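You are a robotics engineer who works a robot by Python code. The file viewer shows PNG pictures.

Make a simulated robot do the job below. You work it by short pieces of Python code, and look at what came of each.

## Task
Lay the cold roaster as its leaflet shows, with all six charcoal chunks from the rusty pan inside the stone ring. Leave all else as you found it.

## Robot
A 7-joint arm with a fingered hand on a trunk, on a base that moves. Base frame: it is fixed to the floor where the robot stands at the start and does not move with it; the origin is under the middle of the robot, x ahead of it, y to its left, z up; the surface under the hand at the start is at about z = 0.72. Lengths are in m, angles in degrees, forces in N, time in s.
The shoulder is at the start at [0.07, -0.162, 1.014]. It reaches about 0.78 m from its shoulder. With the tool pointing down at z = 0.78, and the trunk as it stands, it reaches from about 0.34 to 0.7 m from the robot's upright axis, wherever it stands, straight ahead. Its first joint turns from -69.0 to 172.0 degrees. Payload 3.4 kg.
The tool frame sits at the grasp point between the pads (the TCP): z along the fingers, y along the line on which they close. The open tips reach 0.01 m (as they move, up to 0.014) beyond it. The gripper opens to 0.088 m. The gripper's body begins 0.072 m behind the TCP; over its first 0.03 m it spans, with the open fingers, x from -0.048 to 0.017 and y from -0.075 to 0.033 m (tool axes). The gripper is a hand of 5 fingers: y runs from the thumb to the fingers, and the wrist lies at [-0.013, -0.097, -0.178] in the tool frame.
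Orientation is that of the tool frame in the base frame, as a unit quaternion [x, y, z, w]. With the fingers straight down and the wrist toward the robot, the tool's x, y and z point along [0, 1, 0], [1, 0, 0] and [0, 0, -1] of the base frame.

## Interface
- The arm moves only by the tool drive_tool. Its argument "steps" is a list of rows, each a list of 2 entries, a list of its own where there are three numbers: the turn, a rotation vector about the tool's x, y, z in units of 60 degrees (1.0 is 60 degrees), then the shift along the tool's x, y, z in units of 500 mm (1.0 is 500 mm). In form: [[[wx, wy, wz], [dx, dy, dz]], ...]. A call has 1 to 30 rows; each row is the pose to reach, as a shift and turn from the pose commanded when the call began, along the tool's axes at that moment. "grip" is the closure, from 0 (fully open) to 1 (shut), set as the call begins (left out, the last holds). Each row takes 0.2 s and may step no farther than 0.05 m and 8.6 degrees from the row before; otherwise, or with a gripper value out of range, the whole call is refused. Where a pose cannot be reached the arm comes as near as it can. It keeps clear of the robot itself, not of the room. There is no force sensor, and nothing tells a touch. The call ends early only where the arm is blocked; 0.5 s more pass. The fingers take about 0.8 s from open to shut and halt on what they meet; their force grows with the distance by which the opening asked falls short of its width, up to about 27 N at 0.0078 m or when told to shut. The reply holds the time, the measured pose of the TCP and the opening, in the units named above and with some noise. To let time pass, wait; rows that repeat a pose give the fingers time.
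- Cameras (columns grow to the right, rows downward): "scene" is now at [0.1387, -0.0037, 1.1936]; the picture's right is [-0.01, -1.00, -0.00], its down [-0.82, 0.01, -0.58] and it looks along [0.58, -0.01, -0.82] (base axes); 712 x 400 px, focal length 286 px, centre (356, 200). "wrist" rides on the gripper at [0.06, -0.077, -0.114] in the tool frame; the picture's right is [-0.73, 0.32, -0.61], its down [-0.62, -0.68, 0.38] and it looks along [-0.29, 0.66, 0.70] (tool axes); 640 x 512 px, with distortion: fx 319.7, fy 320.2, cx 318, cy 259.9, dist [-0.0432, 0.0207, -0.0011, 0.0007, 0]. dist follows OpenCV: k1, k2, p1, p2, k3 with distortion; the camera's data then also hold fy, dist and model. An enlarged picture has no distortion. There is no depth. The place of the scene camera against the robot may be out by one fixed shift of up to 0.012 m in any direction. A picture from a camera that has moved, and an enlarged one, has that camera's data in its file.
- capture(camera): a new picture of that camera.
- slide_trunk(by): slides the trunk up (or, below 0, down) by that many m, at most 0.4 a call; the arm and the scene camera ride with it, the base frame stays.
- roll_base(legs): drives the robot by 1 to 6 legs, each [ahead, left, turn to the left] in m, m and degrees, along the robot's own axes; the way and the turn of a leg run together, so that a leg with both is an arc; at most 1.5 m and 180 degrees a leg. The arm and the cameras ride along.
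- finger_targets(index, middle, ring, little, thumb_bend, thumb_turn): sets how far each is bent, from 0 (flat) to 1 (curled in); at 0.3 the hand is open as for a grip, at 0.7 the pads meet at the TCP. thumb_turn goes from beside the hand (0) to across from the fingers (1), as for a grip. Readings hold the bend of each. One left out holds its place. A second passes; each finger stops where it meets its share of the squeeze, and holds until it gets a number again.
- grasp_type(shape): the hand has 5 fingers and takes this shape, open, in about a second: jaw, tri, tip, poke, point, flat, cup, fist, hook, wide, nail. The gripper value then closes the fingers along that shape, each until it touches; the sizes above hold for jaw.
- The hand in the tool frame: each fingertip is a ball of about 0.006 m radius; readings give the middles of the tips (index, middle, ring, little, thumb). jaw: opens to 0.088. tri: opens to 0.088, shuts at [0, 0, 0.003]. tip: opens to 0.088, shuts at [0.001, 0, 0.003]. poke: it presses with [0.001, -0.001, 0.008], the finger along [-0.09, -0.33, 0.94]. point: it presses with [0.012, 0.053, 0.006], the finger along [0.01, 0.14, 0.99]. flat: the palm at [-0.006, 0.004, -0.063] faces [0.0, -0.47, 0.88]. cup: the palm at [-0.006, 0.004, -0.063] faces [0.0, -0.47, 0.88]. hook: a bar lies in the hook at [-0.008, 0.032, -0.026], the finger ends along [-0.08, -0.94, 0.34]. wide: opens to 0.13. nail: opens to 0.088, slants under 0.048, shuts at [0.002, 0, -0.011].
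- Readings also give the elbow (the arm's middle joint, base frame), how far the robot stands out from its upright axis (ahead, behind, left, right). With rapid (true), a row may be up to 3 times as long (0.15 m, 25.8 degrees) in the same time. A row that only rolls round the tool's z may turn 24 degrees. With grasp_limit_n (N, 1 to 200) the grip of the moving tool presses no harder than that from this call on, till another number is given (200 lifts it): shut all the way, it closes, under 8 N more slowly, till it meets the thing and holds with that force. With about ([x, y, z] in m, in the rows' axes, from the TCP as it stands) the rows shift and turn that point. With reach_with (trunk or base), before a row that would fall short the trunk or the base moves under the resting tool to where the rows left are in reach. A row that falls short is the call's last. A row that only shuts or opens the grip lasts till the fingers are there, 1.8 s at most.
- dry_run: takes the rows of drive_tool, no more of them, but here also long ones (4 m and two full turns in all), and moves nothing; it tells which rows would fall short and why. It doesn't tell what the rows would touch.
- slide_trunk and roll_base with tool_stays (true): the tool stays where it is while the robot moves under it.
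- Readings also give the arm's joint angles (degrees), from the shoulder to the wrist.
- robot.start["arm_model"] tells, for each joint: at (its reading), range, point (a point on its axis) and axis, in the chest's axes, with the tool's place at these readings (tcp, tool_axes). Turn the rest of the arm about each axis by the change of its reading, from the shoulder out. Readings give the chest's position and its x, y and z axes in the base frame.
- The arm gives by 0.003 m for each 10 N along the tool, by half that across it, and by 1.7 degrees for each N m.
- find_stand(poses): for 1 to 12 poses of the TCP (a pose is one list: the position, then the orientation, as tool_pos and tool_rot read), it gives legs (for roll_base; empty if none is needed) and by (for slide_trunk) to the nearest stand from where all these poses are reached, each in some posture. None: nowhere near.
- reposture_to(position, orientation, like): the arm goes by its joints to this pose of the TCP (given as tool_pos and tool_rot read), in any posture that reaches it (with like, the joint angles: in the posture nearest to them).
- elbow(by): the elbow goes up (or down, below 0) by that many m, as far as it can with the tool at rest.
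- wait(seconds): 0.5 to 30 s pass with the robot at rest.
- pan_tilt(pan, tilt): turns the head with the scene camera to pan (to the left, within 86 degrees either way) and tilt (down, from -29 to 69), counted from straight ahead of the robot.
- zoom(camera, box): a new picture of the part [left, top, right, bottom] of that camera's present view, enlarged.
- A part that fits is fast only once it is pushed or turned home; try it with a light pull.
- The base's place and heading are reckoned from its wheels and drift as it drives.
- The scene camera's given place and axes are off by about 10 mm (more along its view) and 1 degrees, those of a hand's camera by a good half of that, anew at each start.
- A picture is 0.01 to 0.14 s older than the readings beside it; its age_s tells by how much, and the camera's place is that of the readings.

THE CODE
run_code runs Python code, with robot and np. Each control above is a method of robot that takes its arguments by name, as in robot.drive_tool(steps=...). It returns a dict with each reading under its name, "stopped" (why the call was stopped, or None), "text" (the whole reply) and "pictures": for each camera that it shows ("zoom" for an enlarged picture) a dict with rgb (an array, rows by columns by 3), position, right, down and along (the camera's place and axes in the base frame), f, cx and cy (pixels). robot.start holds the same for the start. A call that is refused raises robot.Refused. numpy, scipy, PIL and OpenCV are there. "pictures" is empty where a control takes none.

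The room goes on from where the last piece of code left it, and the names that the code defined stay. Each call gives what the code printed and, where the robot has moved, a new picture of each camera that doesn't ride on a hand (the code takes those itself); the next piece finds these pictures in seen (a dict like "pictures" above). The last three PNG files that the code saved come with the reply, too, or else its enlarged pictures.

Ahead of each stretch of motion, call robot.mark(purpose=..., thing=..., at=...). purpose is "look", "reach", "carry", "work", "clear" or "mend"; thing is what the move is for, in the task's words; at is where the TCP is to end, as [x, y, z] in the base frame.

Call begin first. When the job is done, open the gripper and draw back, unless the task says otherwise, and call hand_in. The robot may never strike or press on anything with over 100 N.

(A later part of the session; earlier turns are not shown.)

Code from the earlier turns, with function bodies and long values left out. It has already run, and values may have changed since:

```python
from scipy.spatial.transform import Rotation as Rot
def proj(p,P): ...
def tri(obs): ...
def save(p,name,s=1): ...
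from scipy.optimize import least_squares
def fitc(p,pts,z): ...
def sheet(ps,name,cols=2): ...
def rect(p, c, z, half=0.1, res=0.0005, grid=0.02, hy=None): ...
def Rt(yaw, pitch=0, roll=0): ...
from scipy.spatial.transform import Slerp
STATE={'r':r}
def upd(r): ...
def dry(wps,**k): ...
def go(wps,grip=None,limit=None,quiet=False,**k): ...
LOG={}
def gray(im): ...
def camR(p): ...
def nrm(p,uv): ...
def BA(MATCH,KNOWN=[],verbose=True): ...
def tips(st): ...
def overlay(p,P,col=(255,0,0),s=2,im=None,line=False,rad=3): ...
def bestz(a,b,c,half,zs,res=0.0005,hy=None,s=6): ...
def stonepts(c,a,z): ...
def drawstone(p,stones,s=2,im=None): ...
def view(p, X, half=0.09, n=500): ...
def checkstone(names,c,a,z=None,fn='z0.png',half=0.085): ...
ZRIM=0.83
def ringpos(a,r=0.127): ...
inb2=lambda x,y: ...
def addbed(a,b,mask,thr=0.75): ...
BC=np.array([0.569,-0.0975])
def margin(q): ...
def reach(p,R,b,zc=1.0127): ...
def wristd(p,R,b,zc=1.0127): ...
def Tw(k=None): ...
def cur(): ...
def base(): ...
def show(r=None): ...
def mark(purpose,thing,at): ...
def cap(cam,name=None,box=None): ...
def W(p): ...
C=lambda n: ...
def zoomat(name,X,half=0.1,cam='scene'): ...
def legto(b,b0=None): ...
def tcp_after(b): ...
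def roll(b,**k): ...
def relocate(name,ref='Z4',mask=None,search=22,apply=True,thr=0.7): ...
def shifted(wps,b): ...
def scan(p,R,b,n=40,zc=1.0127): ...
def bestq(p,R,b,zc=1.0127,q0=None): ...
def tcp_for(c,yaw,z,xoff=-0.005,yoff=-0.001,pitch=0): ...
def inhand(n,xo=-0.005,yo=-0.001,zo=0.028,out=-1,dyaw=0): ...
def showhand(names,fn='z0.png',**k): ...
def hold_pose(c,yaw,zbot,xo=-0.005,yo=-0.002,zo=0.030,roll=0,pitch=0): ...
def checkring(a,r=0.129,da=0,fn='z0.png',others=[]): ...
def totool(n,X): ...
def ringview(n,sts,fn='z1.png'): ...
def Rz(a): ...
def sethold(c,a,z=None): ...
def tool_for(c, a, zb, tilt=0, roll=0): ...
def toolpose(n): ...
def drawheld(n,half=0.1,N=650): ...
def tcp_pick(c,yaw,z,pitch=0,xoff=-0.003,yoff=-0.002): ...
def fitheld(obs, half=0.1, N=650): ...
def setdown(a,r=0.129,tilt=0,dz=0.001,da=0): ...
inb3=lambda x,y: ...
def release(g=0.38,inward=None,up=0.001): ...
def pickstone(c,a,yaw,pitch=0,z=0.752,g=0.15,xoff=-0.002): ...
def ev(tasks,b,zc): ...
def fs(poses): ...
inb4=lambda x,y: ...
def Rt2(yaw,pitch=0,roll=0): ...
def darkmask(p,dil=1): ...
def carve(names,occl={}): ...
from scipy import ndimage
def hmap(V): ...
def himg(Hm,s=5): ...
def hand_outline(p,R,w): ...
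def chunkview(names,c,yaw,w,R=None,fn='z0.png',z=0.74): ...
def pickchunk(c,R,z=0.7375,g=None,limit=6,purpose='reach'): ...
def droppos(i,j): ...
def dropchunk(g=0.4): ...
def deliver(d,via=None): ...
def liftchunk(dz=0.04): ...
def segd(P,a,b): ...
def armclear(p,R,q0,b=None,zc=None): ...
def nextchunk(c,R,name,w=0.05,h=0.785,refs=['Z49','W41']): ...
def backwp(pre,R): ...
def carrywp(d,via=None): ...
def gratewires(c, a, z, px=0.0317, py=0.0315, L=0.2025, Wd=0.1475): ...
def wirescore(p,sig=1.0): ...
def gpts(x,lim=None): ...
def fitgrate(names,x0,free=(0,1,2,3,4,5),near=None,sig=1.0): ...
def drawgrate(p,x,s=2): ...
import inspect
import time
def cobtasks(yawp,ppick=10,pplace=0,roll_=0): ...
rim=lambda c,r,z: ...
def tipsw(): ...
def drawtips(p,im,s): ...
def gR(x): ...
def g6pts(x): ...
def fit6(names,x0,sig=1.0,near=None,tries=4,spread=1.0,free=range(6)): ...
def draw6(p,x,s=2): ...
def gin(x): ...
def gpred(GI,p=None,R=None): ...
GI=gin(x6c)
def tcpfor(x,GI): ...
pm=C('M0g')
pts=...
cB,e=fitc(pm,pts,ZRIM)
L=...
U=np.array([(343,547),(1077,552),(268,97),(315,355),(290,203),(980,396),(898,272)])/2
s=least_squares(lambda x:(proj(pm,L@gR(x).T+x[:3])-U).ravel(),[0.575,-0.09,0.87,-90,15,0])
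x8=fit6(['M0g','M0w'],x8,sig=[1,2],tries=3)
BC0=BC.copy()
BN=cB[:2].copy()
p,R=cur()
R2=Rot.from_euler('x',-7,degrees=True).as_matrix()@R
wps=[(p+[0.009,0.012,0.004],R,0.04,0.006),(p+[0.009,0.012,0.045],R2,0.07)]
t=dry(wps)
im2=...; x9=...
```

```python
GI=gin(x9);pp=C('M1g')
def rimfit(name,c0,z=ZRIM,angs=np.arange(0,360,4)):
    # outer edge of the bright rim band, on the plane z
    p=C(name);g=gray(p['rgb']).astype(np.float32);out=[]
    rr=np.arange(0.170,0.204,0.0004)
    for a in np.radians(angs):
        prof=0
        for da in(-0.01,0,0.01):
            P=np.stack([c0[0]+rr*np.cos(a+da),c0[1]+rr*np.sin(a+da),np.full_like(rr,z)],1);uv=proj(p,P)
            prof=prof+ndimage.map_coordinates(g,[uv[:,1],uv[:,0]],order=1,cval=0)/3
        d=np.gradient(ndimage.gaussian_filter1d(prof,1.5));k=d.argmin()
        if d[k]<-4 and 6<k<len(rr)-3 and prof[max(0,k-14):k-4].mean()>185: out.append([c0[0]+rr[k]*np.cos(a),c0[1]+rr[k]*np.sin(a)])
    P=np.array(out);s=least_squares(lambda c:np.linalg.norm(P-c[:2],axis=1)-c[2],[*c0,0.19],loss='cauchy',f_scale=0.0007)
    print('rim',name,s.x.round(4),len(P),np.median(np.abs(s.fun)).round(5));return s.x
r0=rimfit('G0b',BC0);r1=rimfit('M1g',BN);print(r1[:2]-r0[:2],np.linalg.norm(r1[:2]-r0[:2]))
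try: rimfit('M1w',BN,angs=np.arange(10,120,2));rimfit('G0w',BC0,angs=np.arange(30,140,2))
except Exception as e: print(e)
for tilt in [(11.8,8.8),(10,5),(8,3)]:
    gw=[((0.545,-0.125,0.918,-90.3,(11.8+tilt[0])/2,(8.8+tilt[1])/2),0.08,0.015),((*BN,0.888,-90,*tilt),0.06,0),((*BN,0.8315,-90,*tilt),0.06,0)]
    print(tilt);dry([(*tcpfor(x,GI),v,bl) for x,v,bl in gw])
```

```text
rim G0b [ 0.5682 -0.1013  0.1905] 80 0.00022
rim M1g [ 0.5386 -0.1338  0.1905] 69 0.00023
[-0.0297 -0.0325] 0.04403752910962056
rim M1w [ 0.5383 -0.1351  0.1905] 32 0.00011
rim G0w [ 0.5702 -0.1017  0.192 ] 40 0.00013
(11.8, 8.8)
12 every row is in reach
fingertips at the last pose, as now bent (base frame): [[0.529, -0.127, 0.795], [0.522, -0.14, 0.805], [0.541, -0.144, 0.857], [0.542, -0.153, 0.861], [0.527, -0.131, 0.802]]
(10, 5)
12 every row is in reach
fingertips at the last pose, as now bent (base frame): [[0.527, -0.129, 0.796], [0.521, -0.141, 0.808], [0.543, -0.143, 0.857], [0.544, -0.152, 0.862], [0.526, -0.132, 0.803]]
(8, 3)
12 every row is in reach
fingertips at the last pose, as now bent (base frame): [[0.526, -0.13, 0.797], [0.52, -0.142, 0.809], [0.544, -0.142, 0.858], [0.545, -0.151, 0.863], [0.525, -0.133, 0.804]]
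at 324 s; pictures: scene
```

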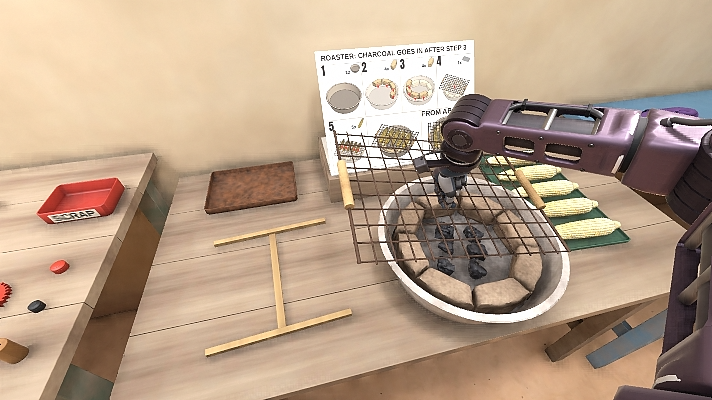

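```python
BN=np.array([0.5385,-0.1345])
gw=[((0.545,-0.126,0.92,-90.3,11.3,8),0.08,0.012),((*BN,0.886,-90,10.8,7),0.06,0)]
wps=[(*tcpfor(x,GI),v,bl) for x,v,bl in gw]
mark('carry','grate',tcpfor((*BN,0.8315,-90,10.8,7),GI)[0])
go(wps,acc=0.3)
def lookgrate(tag,spread=2.0,x0=None):
    global GI
    cap('wrist',tag+'w');zoomat(tag+'g',[*BN,0.84],0.27)
    x=gpred(GI) if x0 is None else np.array(x0,float);print('pred',x)
    x=fit6([tag+'g'],x,sig=1.2,tries=10,spread=spread);x=fit6([tag+'g',tag+'w'],x,sig=[1,2],tries=3)
    GI=gin(x);print('in hand',GI[0],'off centre',x[:2]-BN,STATE['r']['bend'],STATE['r']['grip_width'])
    im2=draw6(C(tag+'g'),x,1.3);im2=overlay(C(tag+'g'),rim(BN,0.1905,ZRIM),im=im2,s=1.3,line=True)
    sheet([draw6(C(tag+'w'),x,1.3),im2],'a.png');return x
xa=lookgrate('M2')
```

```text
t 326.7 pos [ 0.5196 -0.1446  0.855 ] yaw -2.0 z [-0.406 -0.179 -0.896] w 0.009 q [107.7, 72.1, -119.8, 103.0, 73.8, -73.1, 39.5] elb [0.2828, -0.2221, 1.1143] base [0.0478 0.2057 4.5397] stop None
pred [  0.5397  -0.1345   0.8865 -89.7988  10.8409   7.148 ]
grate6 [  0.5393  -0.1369   0.8858 -90.6789   9.9205   8.2092] score 0.166
grate6 [  0.5392  -0.1379   0.8862 -90.7535   9.7426   8.3598] score 0.145
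in hand [ 0.0006  0.0049 -0.0372] off centre [ 0.0007 -0.0034] [0.7, 0.75, 1.0, 1.0, 0.69, 1.0] 0.009
at 327 s; pictures: scene, a.png
```

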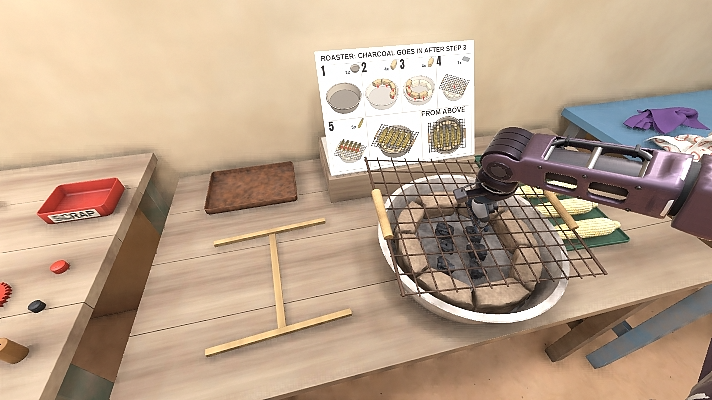

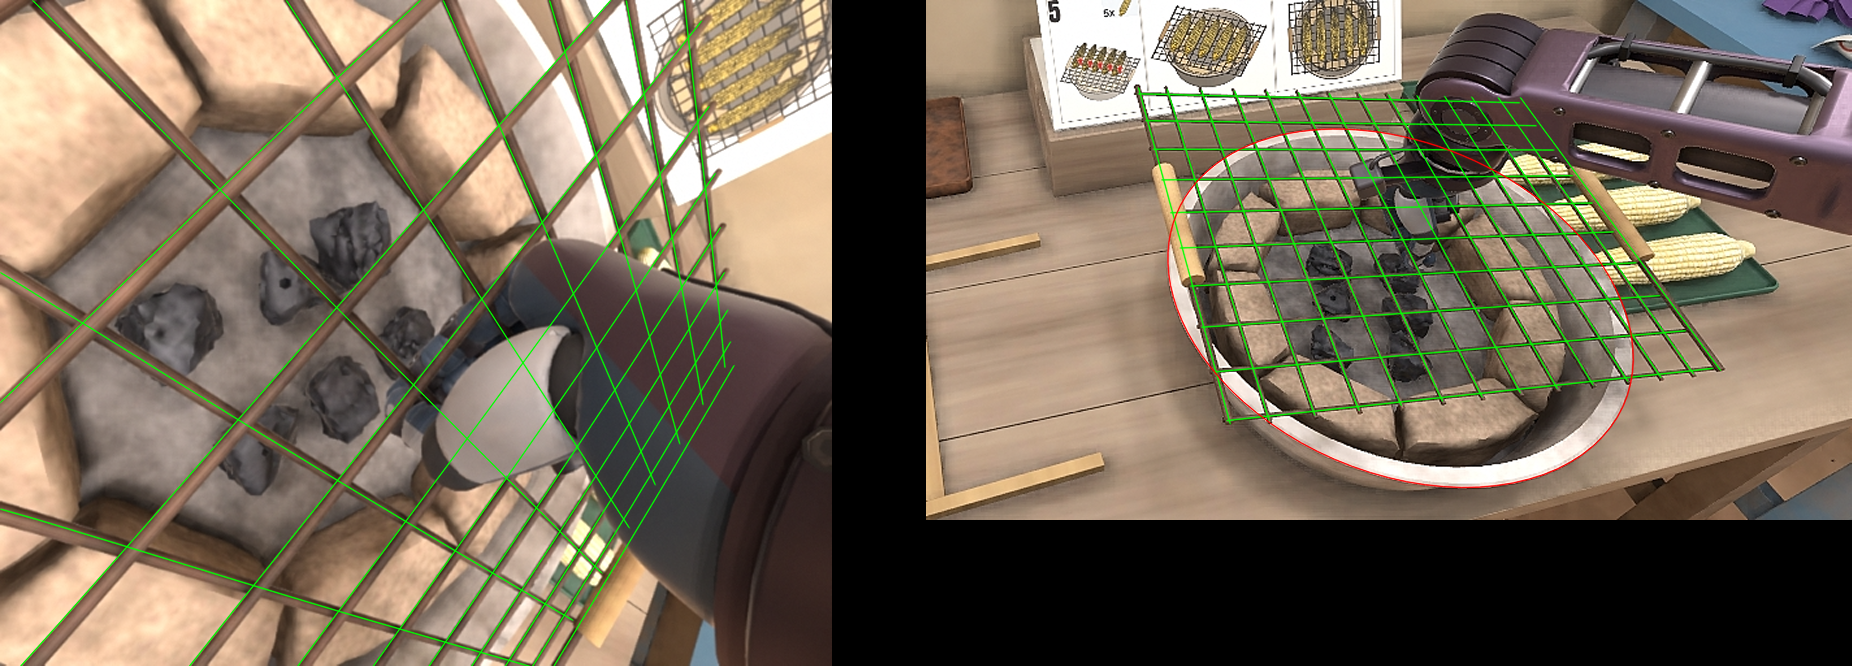

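```python
p,R=cur()
go([(p+[-0.0005,0.003,-0.02],R,0.035)])
p,R=cur()
go([(p+[0,0,-0.022],R,0.025)],grip=0.8)
xb=lookgrate('M3',spread=4,x0=[*BN,0.836,-90,2,2])
```

```text
t 327.8 pos [ 0.5173 -0.1422  0.8384] yaw -1.8 z [-0.41  -0.186 -0.893] w 0.0077 q [105.0, 71.2, -120.4, 103.0, 72.1, -71.0, 41.4] elb [0.2855, -0.2197, 1.1115] base [0.0478 0.2057 4.5397] stop None
t 329.3 pos [ 0.5172 -0.1431  0.8119] yaw -2.0 z [-0.413 -0.185 -0.892] w 0.0139 q [102.0, 69.9, -122.4, 101.5, 70.2, -66.8, 43.1] elb [0.2914, -0.2183, 1.1082] base [0.0478 0.2057 4.5397] stop None
pred [  0.5385  -0.1345   0.836  -90.       2.       2.    ]
grate6 [  0.538   -0.1361   0.8418 -89.2446  -0.1101   4.1993] score 0.135
grate6 [  0.538   -0.1365   0.8415 -89.4386  -0.2422   4.0583] score 0.133
in hand [ 0.0007  0.0064 -0.0362] off centre [-0.0005 -0.002 ] [0.67, 0.73, 1.0, 1.0, 0.65, 1.0] 0.0139
at 329 s; pictures: scene, a.png
```

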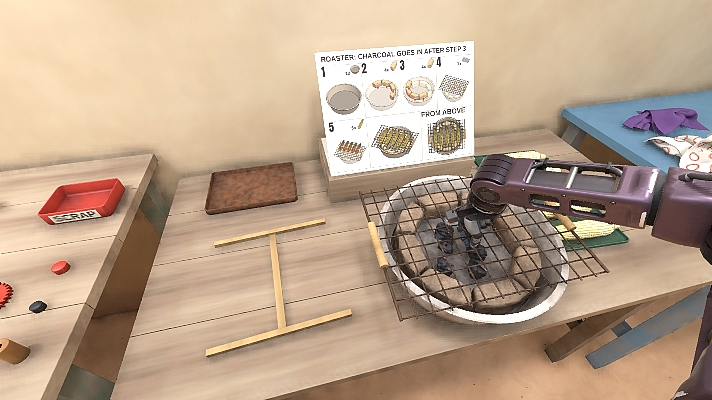

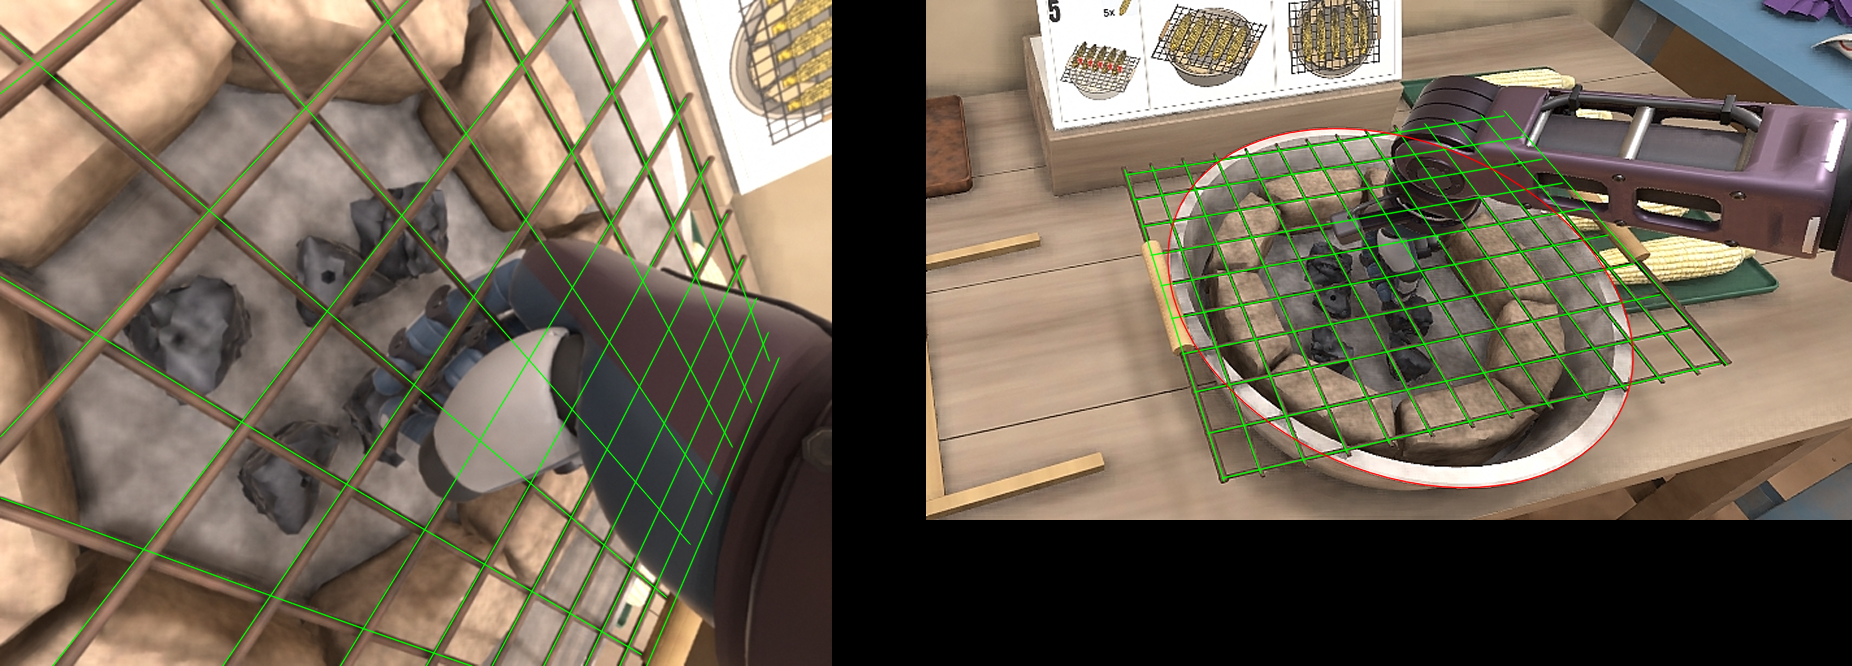

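```python
mark('clear','grate',[*BN,0.89])
p,R=cur();c=xb[:3].copy();R1=Rt(0,-3,0)
sl=Slerp([0,1],Rot.from_matrix([R,R1]))
o0=R.T@(c-p);o1=np.array([0.0,0.003,-0.020]);c1=np.array([*BN,0.8315])
wps=[]
for t in(0.33,0.67,1):
    Rk=sl(t).as_matrix();wps.append((c+(c1-c)*t-Rk@(o0+(o1-o0)*t),Rk,0.13,0.01))
print([w[0] for w in wps])
go(wps,grip=0.72)
xc=lookgrate('M4',spread=2,x0=[*BN,0.8315,-90,0,0])
```

```text
[array([ 0.5239, -0.1399,  0.8106]), array([ 0.5299, -0.1369,  0.8106]), array([ 0.5345, -0.1345,  0.8117])]
t 331.2 pos [ 0.5353 -0.1328  0.8114] yaw 0.4 z [-0.048 -0.003 -0.999] w 0.0212 q [97.6, 82.2, -119.5, 109.2, 56.6, -42.3, 48.0] elb [0.2347, -0.244, 1.0923] base [0.0478 0.2057 4.6397] stop None
pred [  0.5385  -0.1345   0.8315 -90.       0.       0.    ]
grate6 [  0.5435  -0.1335   0.8315 -85.2837  -0.0623   0.1065] score 0.127
grate6 [  0.5438  -0.1339   0.8319 -85.4548  -0.1883   0.2879] score 0.108
in hand [-0.0012  0.0075 -0.0209] off centre [0.0053 0.0006] [0.61, 0.59, 0.97, 1.0, 0.64, 1.0] 0.0212
at 331 s; pictures: scene, a.png
```

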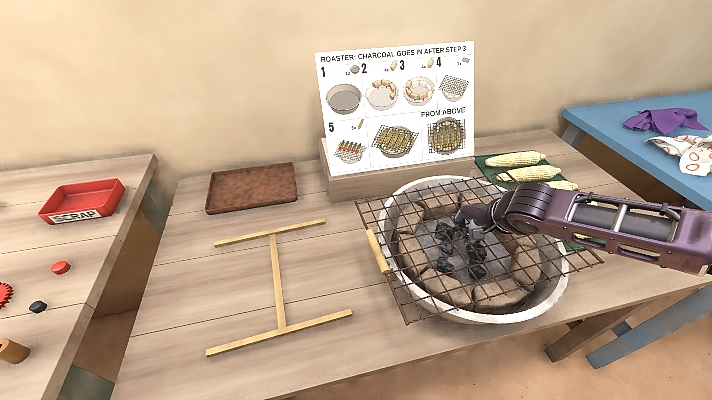

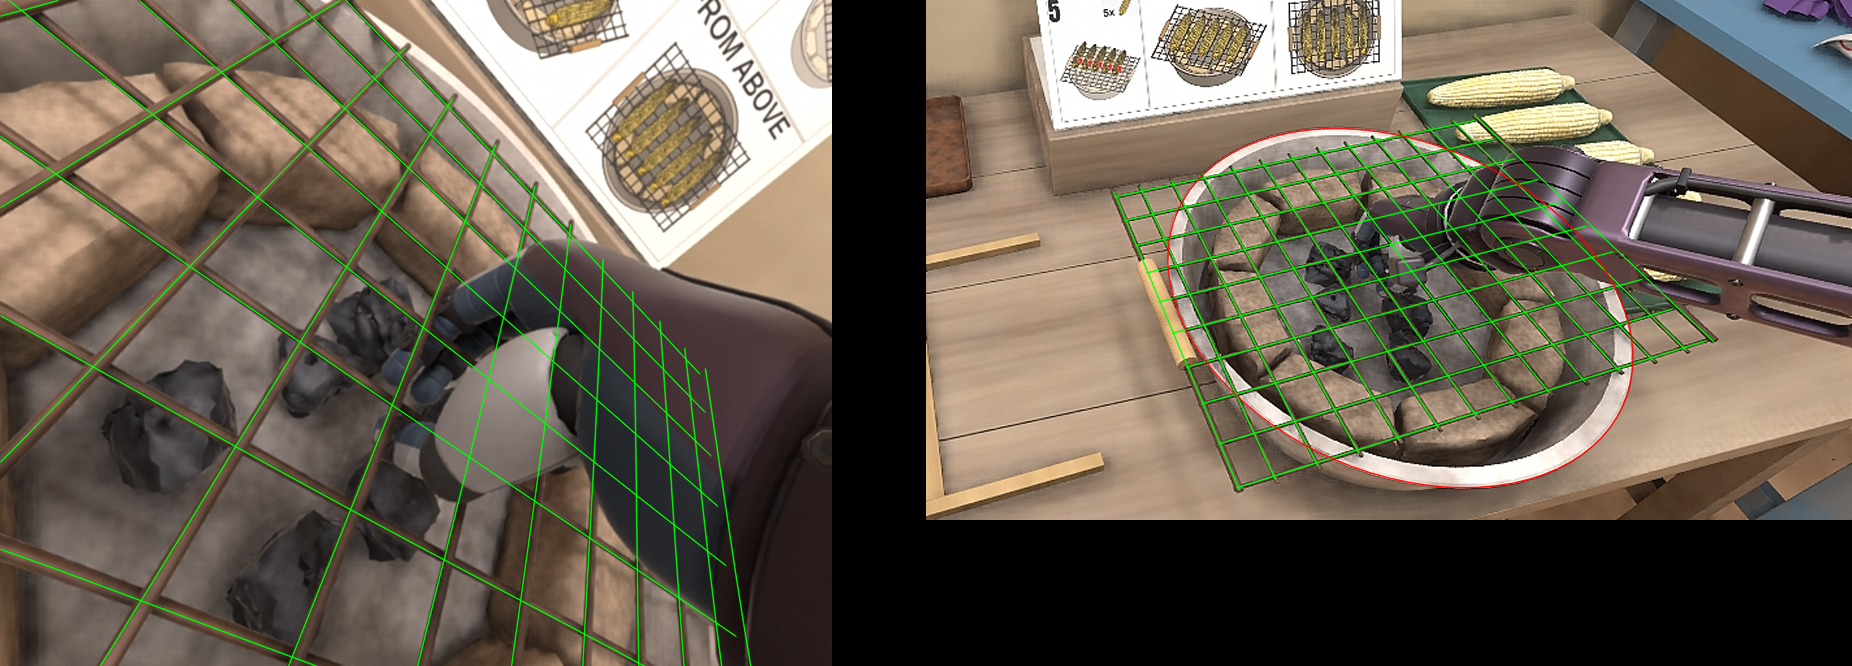

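```python
p,R=cur()
mark('work','grate',p+[-0.005,-0.001,0.004])
go([(p+[-0.005,-0.001,0.004],Rt(-4.5,-2),0.04)])
xd=lookgrate('M5',spread=1.5,x0=[*BN,0.8315,-89,0,0]);print(STATE['r']['fingertips'])
```

```text
t 332.8 pos [ 0.5309 -0.1334  0.8178] yaw -4.7 z [-0.029  0.006 -1.   ] w 0.0242 q [97.3, 83.5, -118.5, 112.0, 52.0, -45.5, 56.0] elb [0.2266, -0.2454, 1.0891] base [0.0478 0.2057 4.5397] stop None
pred [  0.5385  -0.1345   0.8315 -89.       0.       0.    ]
grate6 [  0.5371  -0.1369   0.8315 -85.7616  -0.046    0.1043] score 0.126
grate6 [  0.5374  -0.1376   0.8316 -85.8955  -0.2988   0.3623] score 0.11
in hand [-0.0037  0.0064 -0.014 ] off centre [-0.0011 -0.0031] [0.58, 0.6, 0.95, 0.96, 0.59, 1.0] 0.0242
[[0.0071, 0.0193, 0.0031], [-0.0072, 0.0164, 0.0027], [-0.0217, -0.0056, -0.0461], [-0.0302, -0.0068, -0.0518], [-0.001, -0.0192, 0.0035]]
at 333 s; pictures: scene, a.png
```

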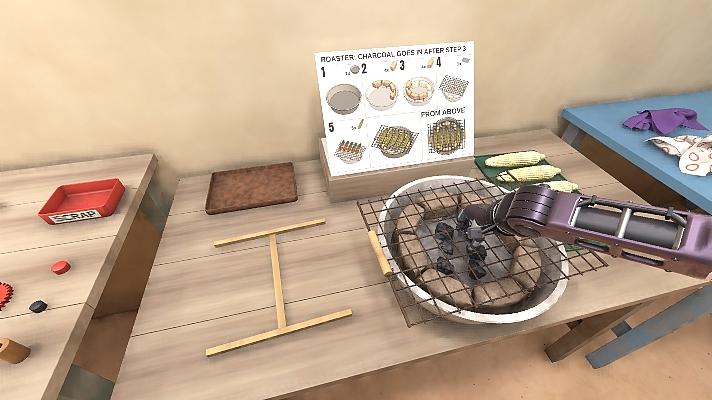

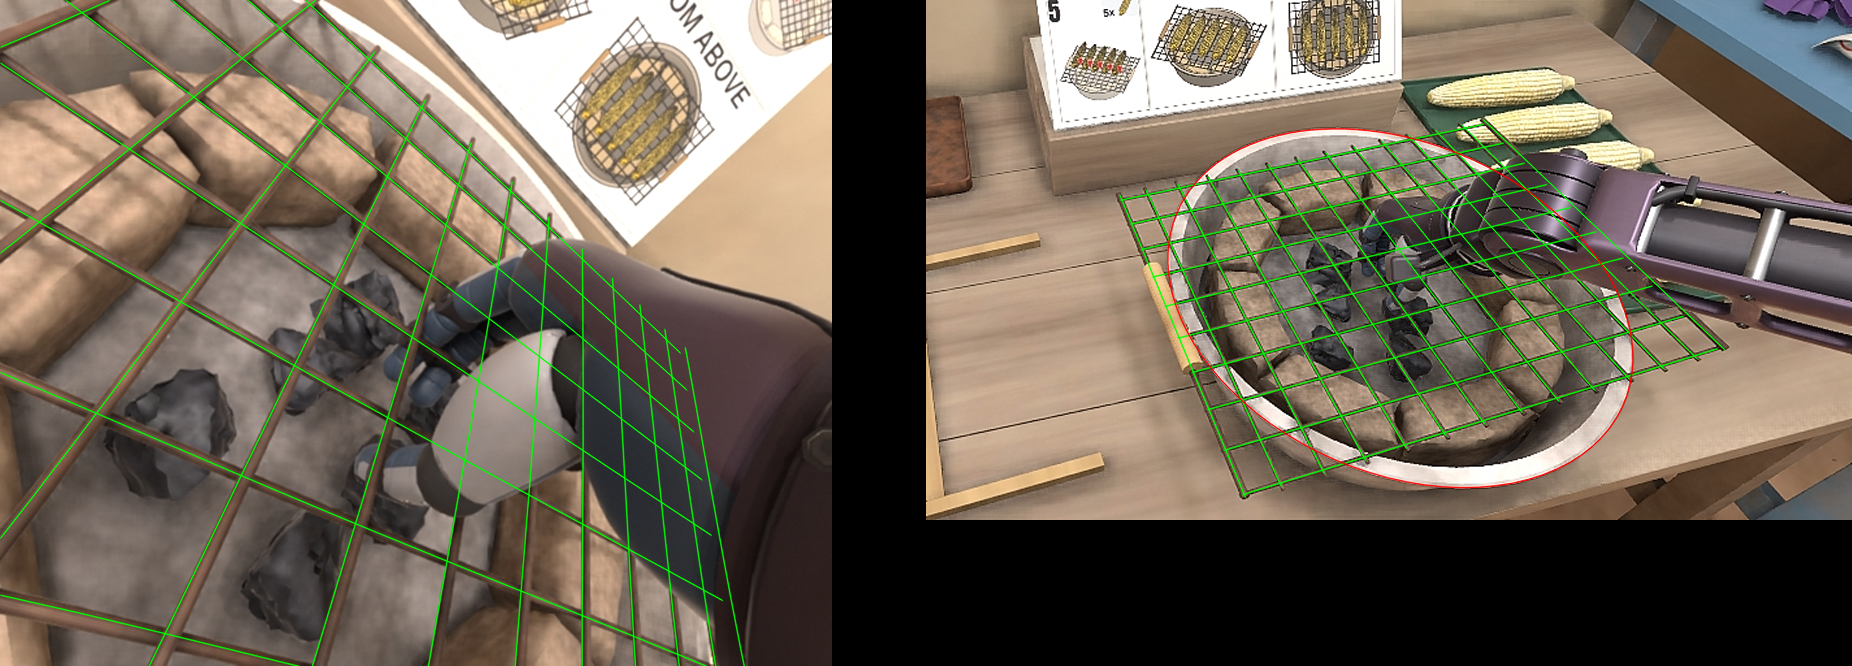

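```python
mark('clear','grate',[0.535,-0.138,0.872])
go([((0.5355,-0.1365,0.826),Rt(1,-1),0.035,0.004),((0.5372,-0.1373,0.842),Rt(4),0.05,0.006),((0.535,-0.138,0.872),Rt(8),0.1)],grip=0.53)
xe=lookgrate('M6',spread=1.0,x0=xd)
rimfit('M6g',BN)
phi=np.radians(209);u=-np.array([np.cos(phi),np.sin(phi),0]);Rp=Rt(29)
con=np.r_[BN,0.83]-0.1905*u
P0=con-Rp@[-0.013,0.035+0.014,-0.035];d=np.array([np.cos(np.radians(46)),np.sin(np.radians(46)),0])
print(P0,ev({'s':(P0,Rp),'e':(P0+0.06*d,Rp)},base(),1.094))
wpush=[((P0[0]+0.01,P0[1]+0.005,0.875),Rp,0.22,0.04),(P0,Rp,0.12,0)]
dry(wpush+[(P0+0.06*d,Rp,0.1)])
```

```text
t 335.6 pos [ 0.5341 -0.1377  0.873 ] yaw 8.2 z [ 0.  0. -1.] w 0.0413 q [102.7, 87.9, -112.6, 110.8, 70.7, -46.5, 27.3] elb [0.2042, -0.2507, 1.0934] base [0.0478 0.2057 4.5397] stop None
pred [  0.5374  -0.1376   0.8316 -85.8955  -0.2988   0.3623]
grate6 [  0.538   -0.1383   0.8315 -85.7952  -0.0504   0.1186] score 0.135
grate6 [  0.5384  -0.1388   0.8313 -85.7322   0.0325   0.3461] score 0.136
in hand [-0.0017  0.0041  0.0417] off centre [-0.0001 -0.0043] [0.51, 0.51, 0.95, 0.96, 0.51, 1.0] 0.0413
rim M6g [ 0.5387 -0.134   0.1905] 53 0.00025
[ 0.3227 -0.2392  0.795 ] {'s': (29, 20, 0.39), 'e': (31, 25, 0.36)}
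13 every row is in reach
fingertips at the last pose, as now bent (base frame): [[0.39, -0.169, 0.791], [0.396, -0.182, 0.79], [0.375, -0.209, 0.841], [0.379, -0.219, 0.846], [0.347, -0.201, 0.791]]
at 336 s; pictures: scene, a.png
```

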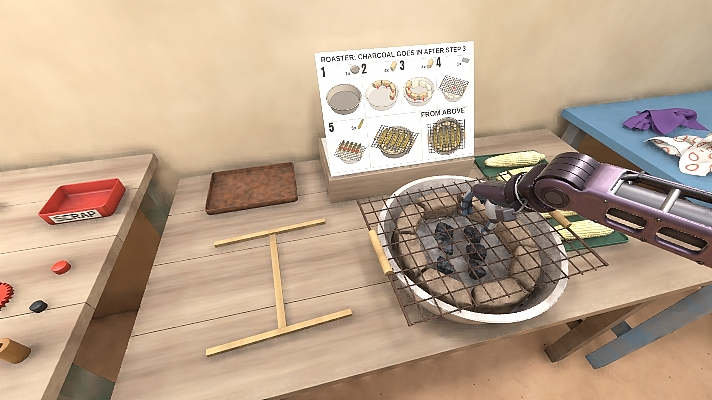

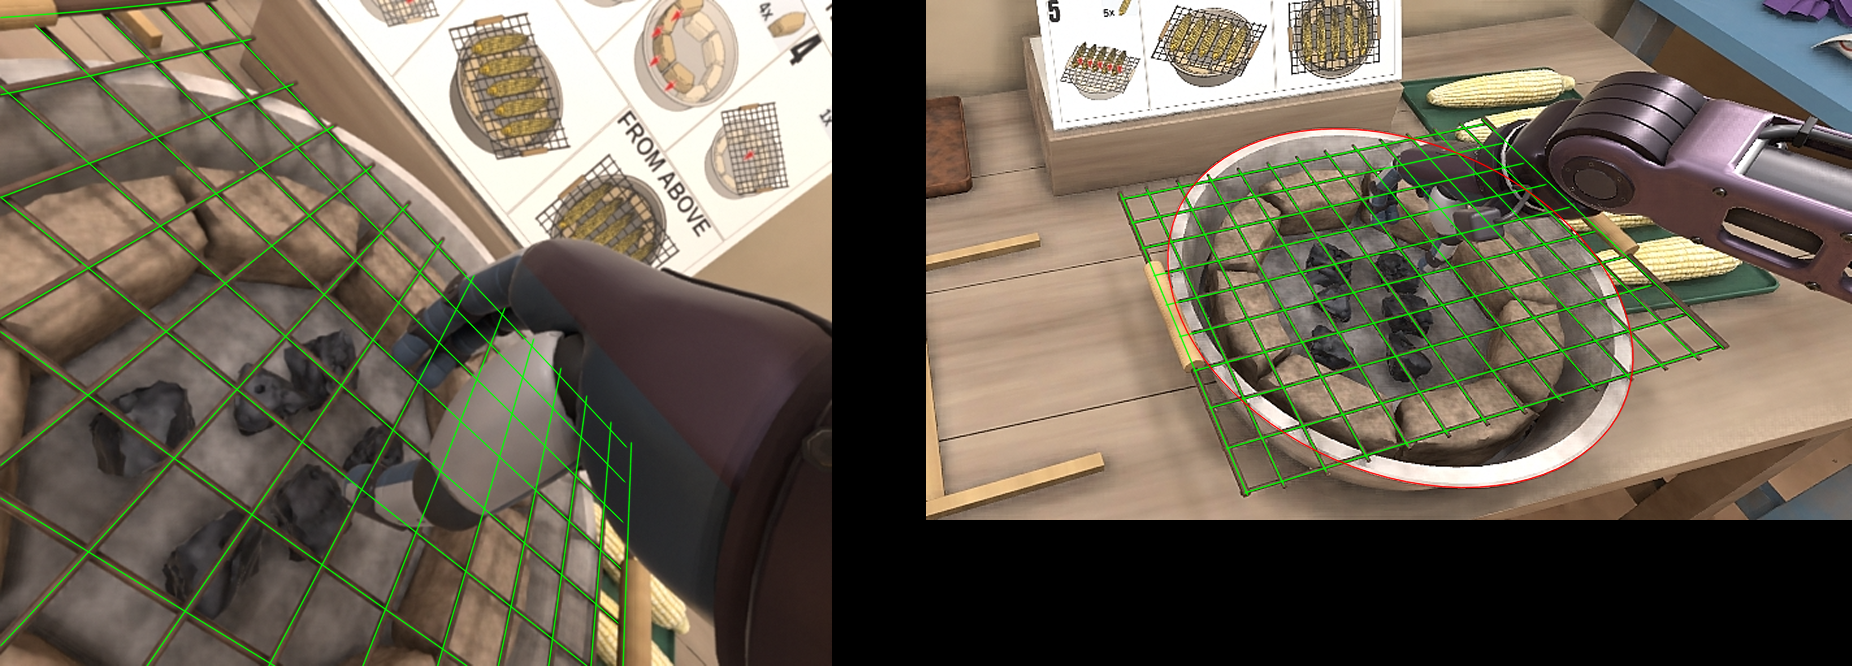

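```python
mark('mend','basin',P0)
upd(robot.grasp_type(shape='fist'));print(STATE['r']['fingertips'],STATE['r']['bend'],STATE['r']['grip_width'])
wpush=[((P0[0]+0.002,P0[1]+0.001,0.875),Rp,0.22,0.04),(P0,Rp,0.12,0)]
go(wpush)
cap('wrist','P0w');zoomat('P0z',[0.36,-0.225,0.83],0.1)
sheet([LOG['P0w'],LOG['P0z']],'a.png')
```

```text
[[0.0053, -0.004, -0.0485], [-0.0072, -0.0072, -0.047], [-0.0213, -0.0094, -0.0471], [-0.0311, -0.0082, -0.052], [0.016, 0.017, -0.0167]] [0.99, 0.99, 0.96, 0.97, 0.89, 0.65] 0.0003
t 340.1 pos [ 0.323  -0.2399  0.7933] yaw 28.8 z [ 0.  0. -1.] w 0.0809 q [113.0, 129.8, -120.5, 109.0, 99.7, -56.5, -49.8] elb [0.0008, -0.2162, 1.0124] base [0.0478 0.2057 4.5397] stop None
at 340 s; pictures: scene, a.png
```

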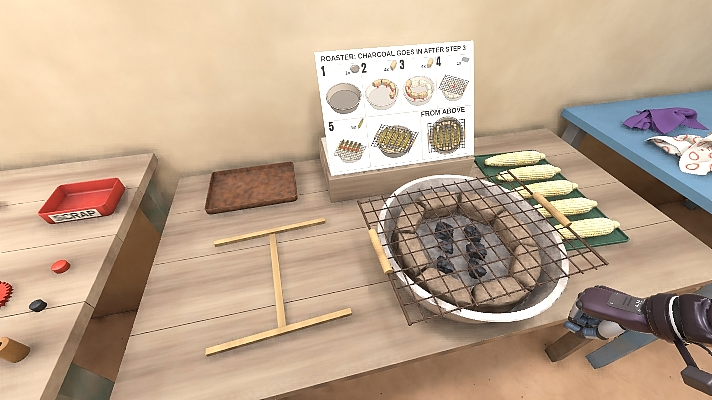

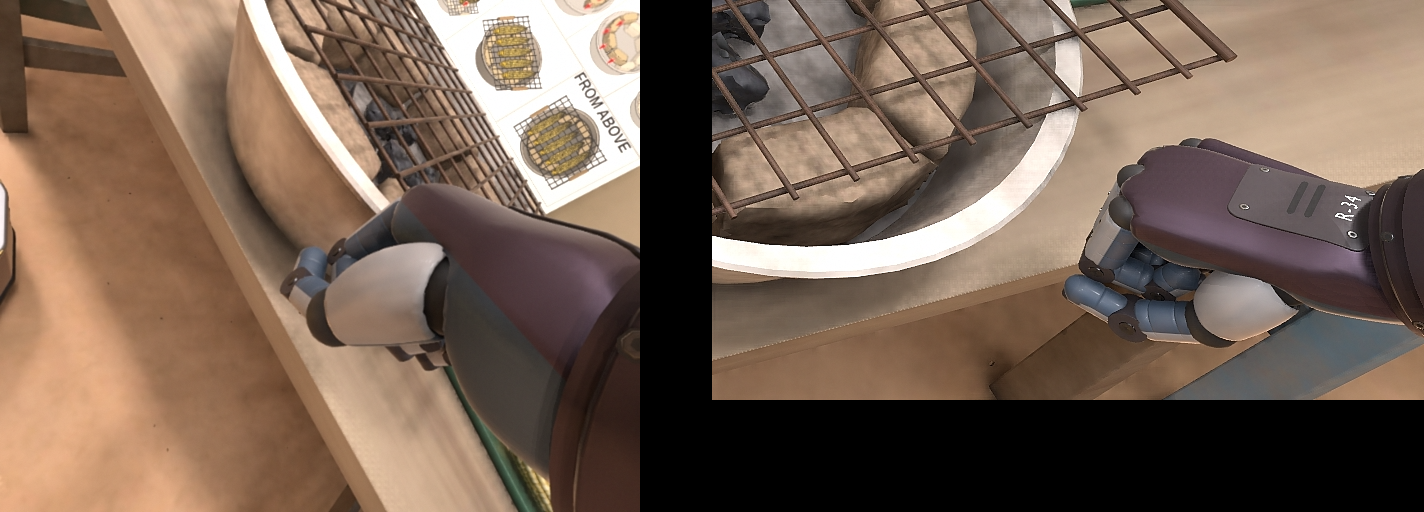

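```python
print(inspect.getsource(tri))
p,R=cur()
for nm,a,b in[('mcp',(410,212),(405,215)),('pip',(385,270),(340,252)),('thumbtip',(364,292),(312,262))]:
    X=tri(C('P0z'),a,C('P0w'),b);X=X[0] if isinstance(X,tuple) else X
    print(nm,X,R.T@(X-p))
print(STATE['r']['fingertips'])
```

```text
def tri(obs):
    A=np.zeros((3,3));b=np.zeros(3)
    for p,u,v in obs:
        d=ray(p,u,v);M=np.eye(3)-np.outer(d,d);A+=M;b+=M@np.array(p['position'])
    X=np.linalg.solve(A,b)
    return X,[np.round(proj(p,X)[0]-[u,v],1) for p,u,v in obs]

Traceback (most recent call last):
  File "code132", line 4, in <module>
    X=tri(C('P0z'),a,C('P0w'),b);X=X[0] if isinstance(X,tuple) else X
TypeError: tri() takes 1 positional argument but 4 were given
at 340 s; pictures: none, as the robot has not moved
```

```python
p,R=cur()
for nm,a,b in[('mcp',(410,212),(405,215)),('pip',(385,270),(340,252)),('thumbtip',(364,292),(312,262))]:
    X,e=tri([(C('P0z'),*a),(C('P0w'),*b)])
    print(nm,X,R.T@(X-p),e)
print(STATE['r']['fingertips'])
```

```text
mcp [ 0.3423 -0.2225  0.853 ] [ 0.006   0.0253 -0.0597] [array([-2.1,  2.7]), array([3.9, 0.6])]
pip [ 0.3319 -0.2211  0.8227] [ 0.0123  0.0169 -0.0294] [array([ 0.4, -1. ]), array([-1.1, -0.1])]
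thumbtip [ 0.3298 -0.2182  0.8067] [ 0.0158  0.0163 -0.0134] [array([ 0.6, -2. ]), array([-2. , -0.1])]
[[0.005, -0.0041, -0.0487], [-0.0085, -0.0058, -0.0496], [-0.021, -0.0084, -0.0522], [-0.0311, -0.0095, -0.0558], [0.0174, 0.0147, -0.0152]]
at 340 s; pictures: none, as the robot has not moved
```

```python
Cl=np.array([-0.008,0.029,-0.044]);Rq=Rt(29,10);con=np.r_[0.5386,-0.1342,0.829]-0.1905*u
Pa=con-Rq@Cl
wps=[(Pa-0.004*u,Rq,0.08,0.003),(Pa+0.048*d,Rq,0.035,0)]
t=dry(wps)
if 'every row' in t:
    mark('mend','basin',Pa+0.048*d)
    go(wps)
    print(STATE['r']['fingertips'],STATE['r']['bend'])
    zoomat('P1g',[0.555,-0.115,0.83],0.27);cap('wrist','P1w')
    r2=rimfit('P1g',(0.566,-0.112));r2=rimfit('P1g',r2[:2]);print('from start',r2[:2]-r0[:2],np.linalg.norm(r2[:2]-r0[:2]))
    xf=fit6(['P1g'],[r2[0],r2[1]-0.004,0.8315,-87.5,0,0],sig=1.2,tries=8,spread=1.5,free=(0,1,3));print('off centre',xf[:2]-r2[:2])
    im2=draw6(C('P1g'),xf,1.5);im2=overlay(C('P1g'),rim(r2,0.1905,ZRIM),im=im2,s=1.5,line=True)
    sheet([LOG['P1w'],im2[:, :]],'a.png',cols=1)
```

```text
11 every row is in reach
fingertips at the last pose, as now bent (base frame): [[0.375, -0.188, 0.829], [0.38, -0.2, 0.828], [0.384, -0.213, 0.831], [0.388, -0.222, 0.835], [0.391, -0.165, 0.799]]
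t 342.8 pos [ 0.3749 -0.1981  0.7823] yaw 27.9 z [ 0.189  0.104 -0.976] w 0.0 q [122.7, 129.3, -132.8, 109.7, 102.1, -44.6, -51.3] elb [0.019, -0.2124, 0.9833] base [0.0477 0.2057 4.5397] stop None
[[0.0053, -0.0046, -0.0482], [-0.0073, -0.0067, -0.0509], [-0.021, -0.0084, -0.0522], [-0.0311, -0.0095, -0.0558], [0.0174, 0.0147, -0.0152]] [0.99, 1.0, 1.0, 1.0, 0.85, 0.85]
rim P1g [ 0.5654 -0.1169  0.1907] 52 0.00026
rim P1g [ 0.5654 -0.1169  0.1906] 49 0.00023
from start [-0.0029 -0.0156] 0.01586734767663958
grate6 [  0.5644  -0.1211   0.8315 -88.8264   0.       0.    ] score 0.157
off centre [-0.0009 -0.0042]
at 343 s; pictures: scene, a.png
```

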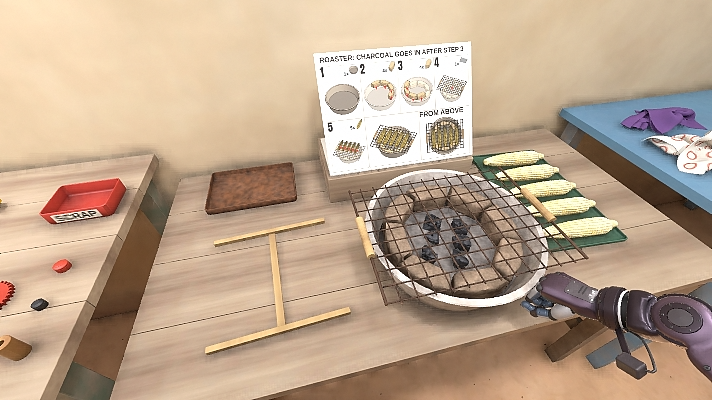

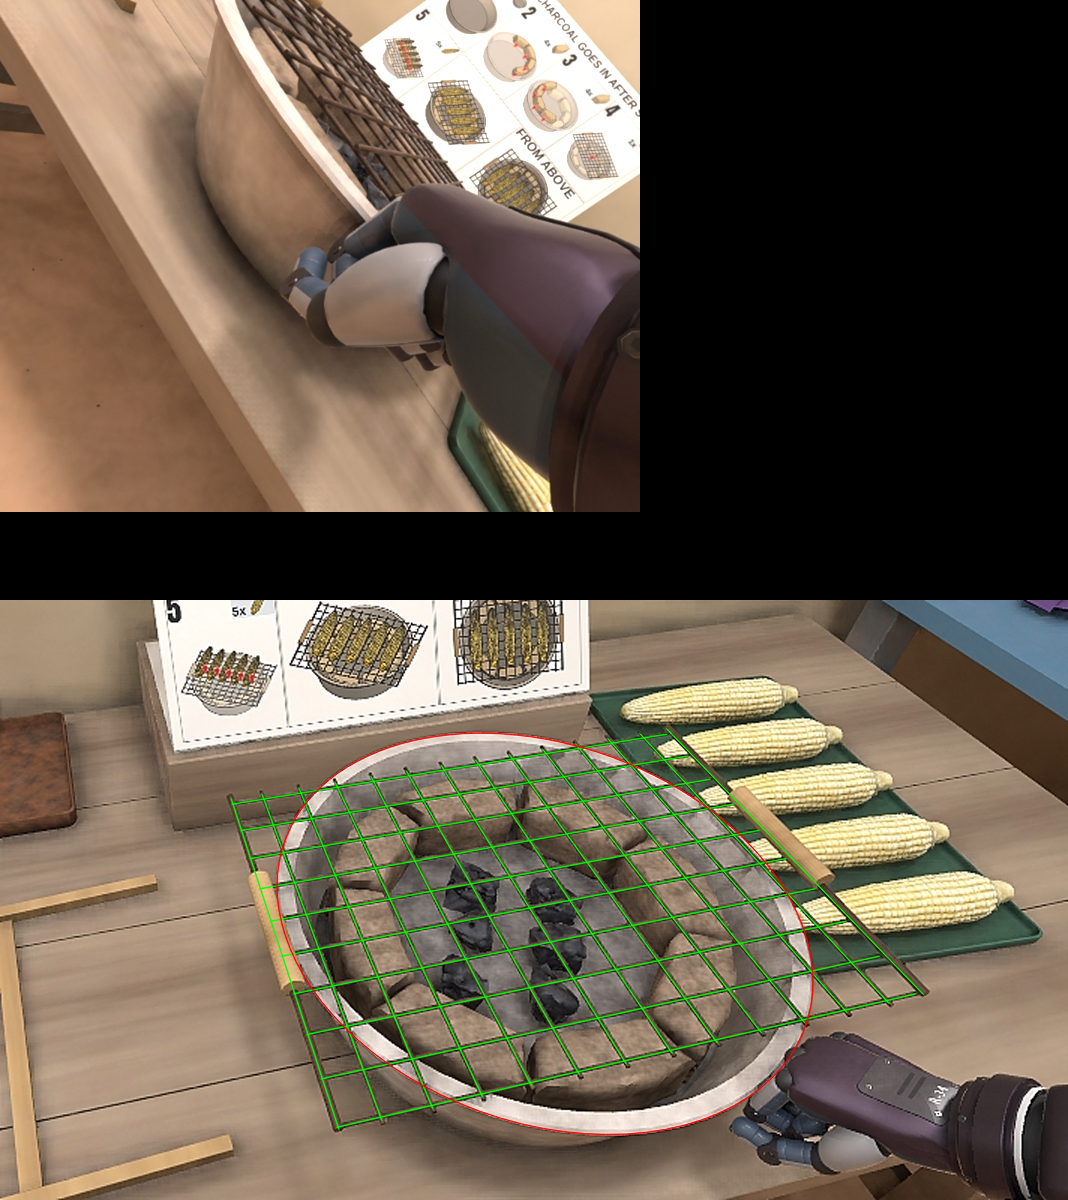

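```python
BN=r2[:2].copy()
zoomat('K0',[0.69,-0.46,0.75],0.2)
im=rect(C('K0'),(0.70,-0.46),0.75,0.22,0.0005,0.02,0.16);save(im,'b.png')
import itertools
GCn=xf[:2].copy();slots=[GCn+o*np.array([np.cos(np.radians(xf[3])),np.sin(np.radians(xf[3]))]) for o in(-0.128,-0.064,0,0.064,0.128)];print(slots)
cobx=[0.54,0.615,0.69,0.77,0.85]
t0=time.time();res=[]
def m1(p,R,b,zc): return bestq(np.array(p,float),R,b,zc)[0]
for zc in(1.09,1.16):
  for b in [(0.24,0,0),(0.24,0.05,-10),(0.24,-0.05,10),(0.24,-0.05,-10),(0.24,-0.1,0),(0.24,0.05,10),(0.18,0,0)]:
    for ro,pp in[(-12,-12),(-20,-15)]:
        e=[int(m1([*slots[k],0.856],Rt2(-88.8,pp,ro),b,zc)) for k in(0,2,4)]+[int(m1([cobx[k],-0.465,0.75],Rt2(0,8,ro),b,zc)) for k in(0,2,4)]
        print(zc,b,ro,pp,e)
print(time.time()-t0)
```

```text
[array([0.5618, 0.0069]), array([ 0.5631, -0.0571]), array([ 0.5644, -0.1211]), array([ 0.5657, -0.1851]), array([ 0.567 , -0.2491])]
1.09 (0.24, 0, 0) -12 -12 [8, 2, -99, 28, 47, 50]
1.09 (0.24, 0, 0) -20 -15 [11, 8, -99, 24, 44, 55]
1.09 (0.24, 0.05, -10) -12 -12 [10, 9, 1, 39, 60, -99]
1.09 (0.24, 0.05, -10) -20 -15 [13, 8, 1, 35, 56, 19]
1.09 (0.24, -0.05, 10) -12 -12 [5, -99, -99, 19, 36, 56]
1.09 (0.24, -0.05, 10) -20 -15 [8, 4, -99, 15, 33, 50]
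1.09 (0.24, -0.05, -10) -12 -12 [2, 9, 7, 19, 42, 53]
1.09 (0.24, -0.05, -10) -20 -15 [4, 12, 6, 16, 39, 49]
1.09 (0.24, -0.1, 0) -12 -12 [2, 6, 3, 10, 31, 49]
1.09 (0.24, -0.1, 0) -20 -15 [6, 11, 6, 7, 29, 42]
1.09 (0.24, 0.05, 10) -12 -12 [-99, -99, -99, 19, 49, 38]
1.09 (0.24, 0.05, 10) -20 -15 [5, -99, -99, 18, 50, 47]
1.09 (0.18, 0, 0) -12 -12 [10, 7, 1, 34, 58, -99]
1.09 (0.18, 0, 0) -20 -15 [8, 6, -99, 30, 51, -99]
1.16 (0.24, 0, 0) -12 -12 [2, -99, 2, 38, 58, 29]
1.16 (0.24, 0, 0) -20 -15 [7, 6, 2, 35, 53, 37]
1.16 (0.24, 0.05, -10) -12 -12 [3, 4, 4, 49, 67, -99]
1.16 (0.24, 0.05, -10) -20 -15 [11, 8, 4, 45, 62, -99]
1.16 (0.24, -0.05, 10) -12 -12 [1, -99, -99, 30, 46, 55]
1.16 (0.24, -0.05, 10) -20 -15 [5, 1, 1, 27, 44, 57]
1.16 (0.24, -0.05, -10) -12 -12 [-99, 3, 7, 30, 52, 34]
1.16 (0.24, -0.05, -10) -20 -15 [4, 11, 7, 27, 43, 39]
1.16 (0.24, -0.1, 0) -12 -12 [-99, 1, -99, 21, 41, 55]
1.16 (0.24, -0.1, 0) -20 -15 [5, 7, 8, 19, 33, 49]
1.16 (0.24, 0.05, 10) -12 -12 [1, -99, -99, 7, 20, -99]
1.16 (0.24, 0.05, 10) -20 -15 [1, 4, -99, 5, 57, 20]
1.16 (0.18, 0, 0) -12 -12 [7, 7, 4, 44, 65, -99]
1.16 (0.18, 0, 0) -20 -15 [9, 8, 3, 41, 57, -99]
13.287381172180176
at 343 s; pictures: b.png
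```

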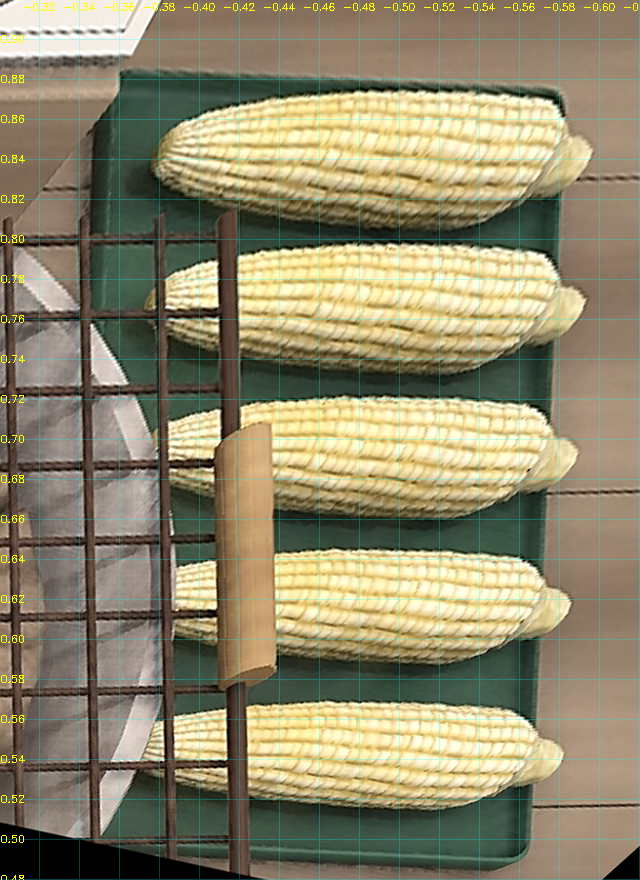

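```python
cobx=[0.542,0.616,0.691,0.765,0.84]
t0=time.time()
for b in [(0.24,0.05,-10),(0.24,-0.05,-10)]:
    for k in(0,2,4): print(b,k,bestq(np.r_[slots[k],0.856],Rt2(-88.8,-15,-20),b,1.09))
for zc in(1.0,1.06):
  for b in [(0.26,0.1,-30),(0.26,0.05,-20),(0.26,0.0,-15),(0.26,0.0,-30),(0.26,-0.05,-20),(0.26,-0.1,-10),(0.26,0.1,-15)]:
    for ro,pp in[(-15,-10)]:
        e=[int(m1([*slots[k],0.856],Rt2(-88.8,pp,ro),b,zc)) for k in(0,2,4)]+[int(m1([*slots[k],0.89],Rt2(-88.8,pp,ro),b,zc)) for k in(0,2,4)]+[int(m1([cobx[k],-0.475,0.75],Rt2(0,12,ro),b,zc)) for k in(0,2,4)]
        print(zc,b,ro,pp,e)
print(time.time()-t0)
```

```text
(0.24, 0.05, -10) 0 (np.float64(13.3236312065453), array([ 121.9557,   -5.7257, -133.6587,  108.5879,  131.6111,  -67.6764,  154.643 ]))
(0.24, 0.05, -10) 2 (np.float64(8.046005117741743), array([ 120.7736,   18.057 , -138.8453,  118.1468,  114.4296,  -72.954 ,  150.5266]))
(0.24, 0.05, -10) 4 (np.float64(1.0716075088387527), array([ 123.0022,   39.4152, -145.9215,  115.8907,  101.3375,  -79.9284,  134.6983]))
(0.24, -0.05, -10) 0 (np.float64(4.7547156589363055), array([ 116.2713,  -18.2453, -124.6078,   92.738 ,  135.5379,  -76.2208,  159.4179]))
(0.24, -0.05, -10) 2 (np.float64(12.379440685671582), array([ 121.2693,   -0.5053, -134.5222,  111.1562,  127.5279,  -68.6206,  154.4562]))
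(0.24, -0.05, -10) 4 (np.float64(6.44969178247095), array([ 120.9759,   22.8776, -140.409 ,  118.1666,  111.4253,  -74.5503,  147.5581]))
1.0 (0.26, 0.1, -30) -15 -10 [6, 10, 4, 6, 8, 2, 47, 54, -99]
1.0 (0.26, 0.05, -20) -15 -10 [7, 10, 2, 6, 8, 1, 31, 52, 39]
1.0 (0.26, 0.0, -15) -15 -10 [5, 11, 3, 3, 9, 2, 19, 40, 51]
1.0 (0.26, 0.0, -30) -15 -10 [-99, 9, 8, -99, 7, 7, 24, 46, 41]
1.0 (0.26, -0.05, -20) -15 -10 [-99, 9, 8, -99, 6, 7, 10, 34, 46]
1.0 (0.26, -0.1, -10) -15 -10 [-99, 9, 8, -99, 5, 7, -99, 22, 41]
1.0 (0.26, 0.1, -15) -15 -10 [11, 5, -99, 9, 4, -99, 42, 56, 9]
1.06 (0.26, 0.1, -30) -15 -10 [6, 11, 5, 6, 10, 4, 52, 58, -99]
1.06 (0.26, 0.05, -20) -15 -10 [7, 11, 4, 7, 10, 3, 36, 58, 26]
1.06 (0.26, 0.0, -15) -15 -10 [5, 12, 5, 5, 12, 4, 25, 46, 55]
1.06 (0.26, 0.0, -30) -15 -10 [-99, 9, 9, -99, 9, 9, 29, 51, 28]
1.06 (0.26, -0.05, -20) -15 -10 [-99, 10, 9, -99, 10, 9, 16, 40, 51]
1.06 (0.26, -0.1, -10) -15 -10 [-99, 10, 9, -99, 11, 9, 6, 27, 45]
1.06 (0.26, 0.1, -15) -15 -10 [14, 6, -99, 13, 6, -99, 48, 63, -99]
13.884958505630493
at 343 s; pictures: none, as the robot has not moved
```

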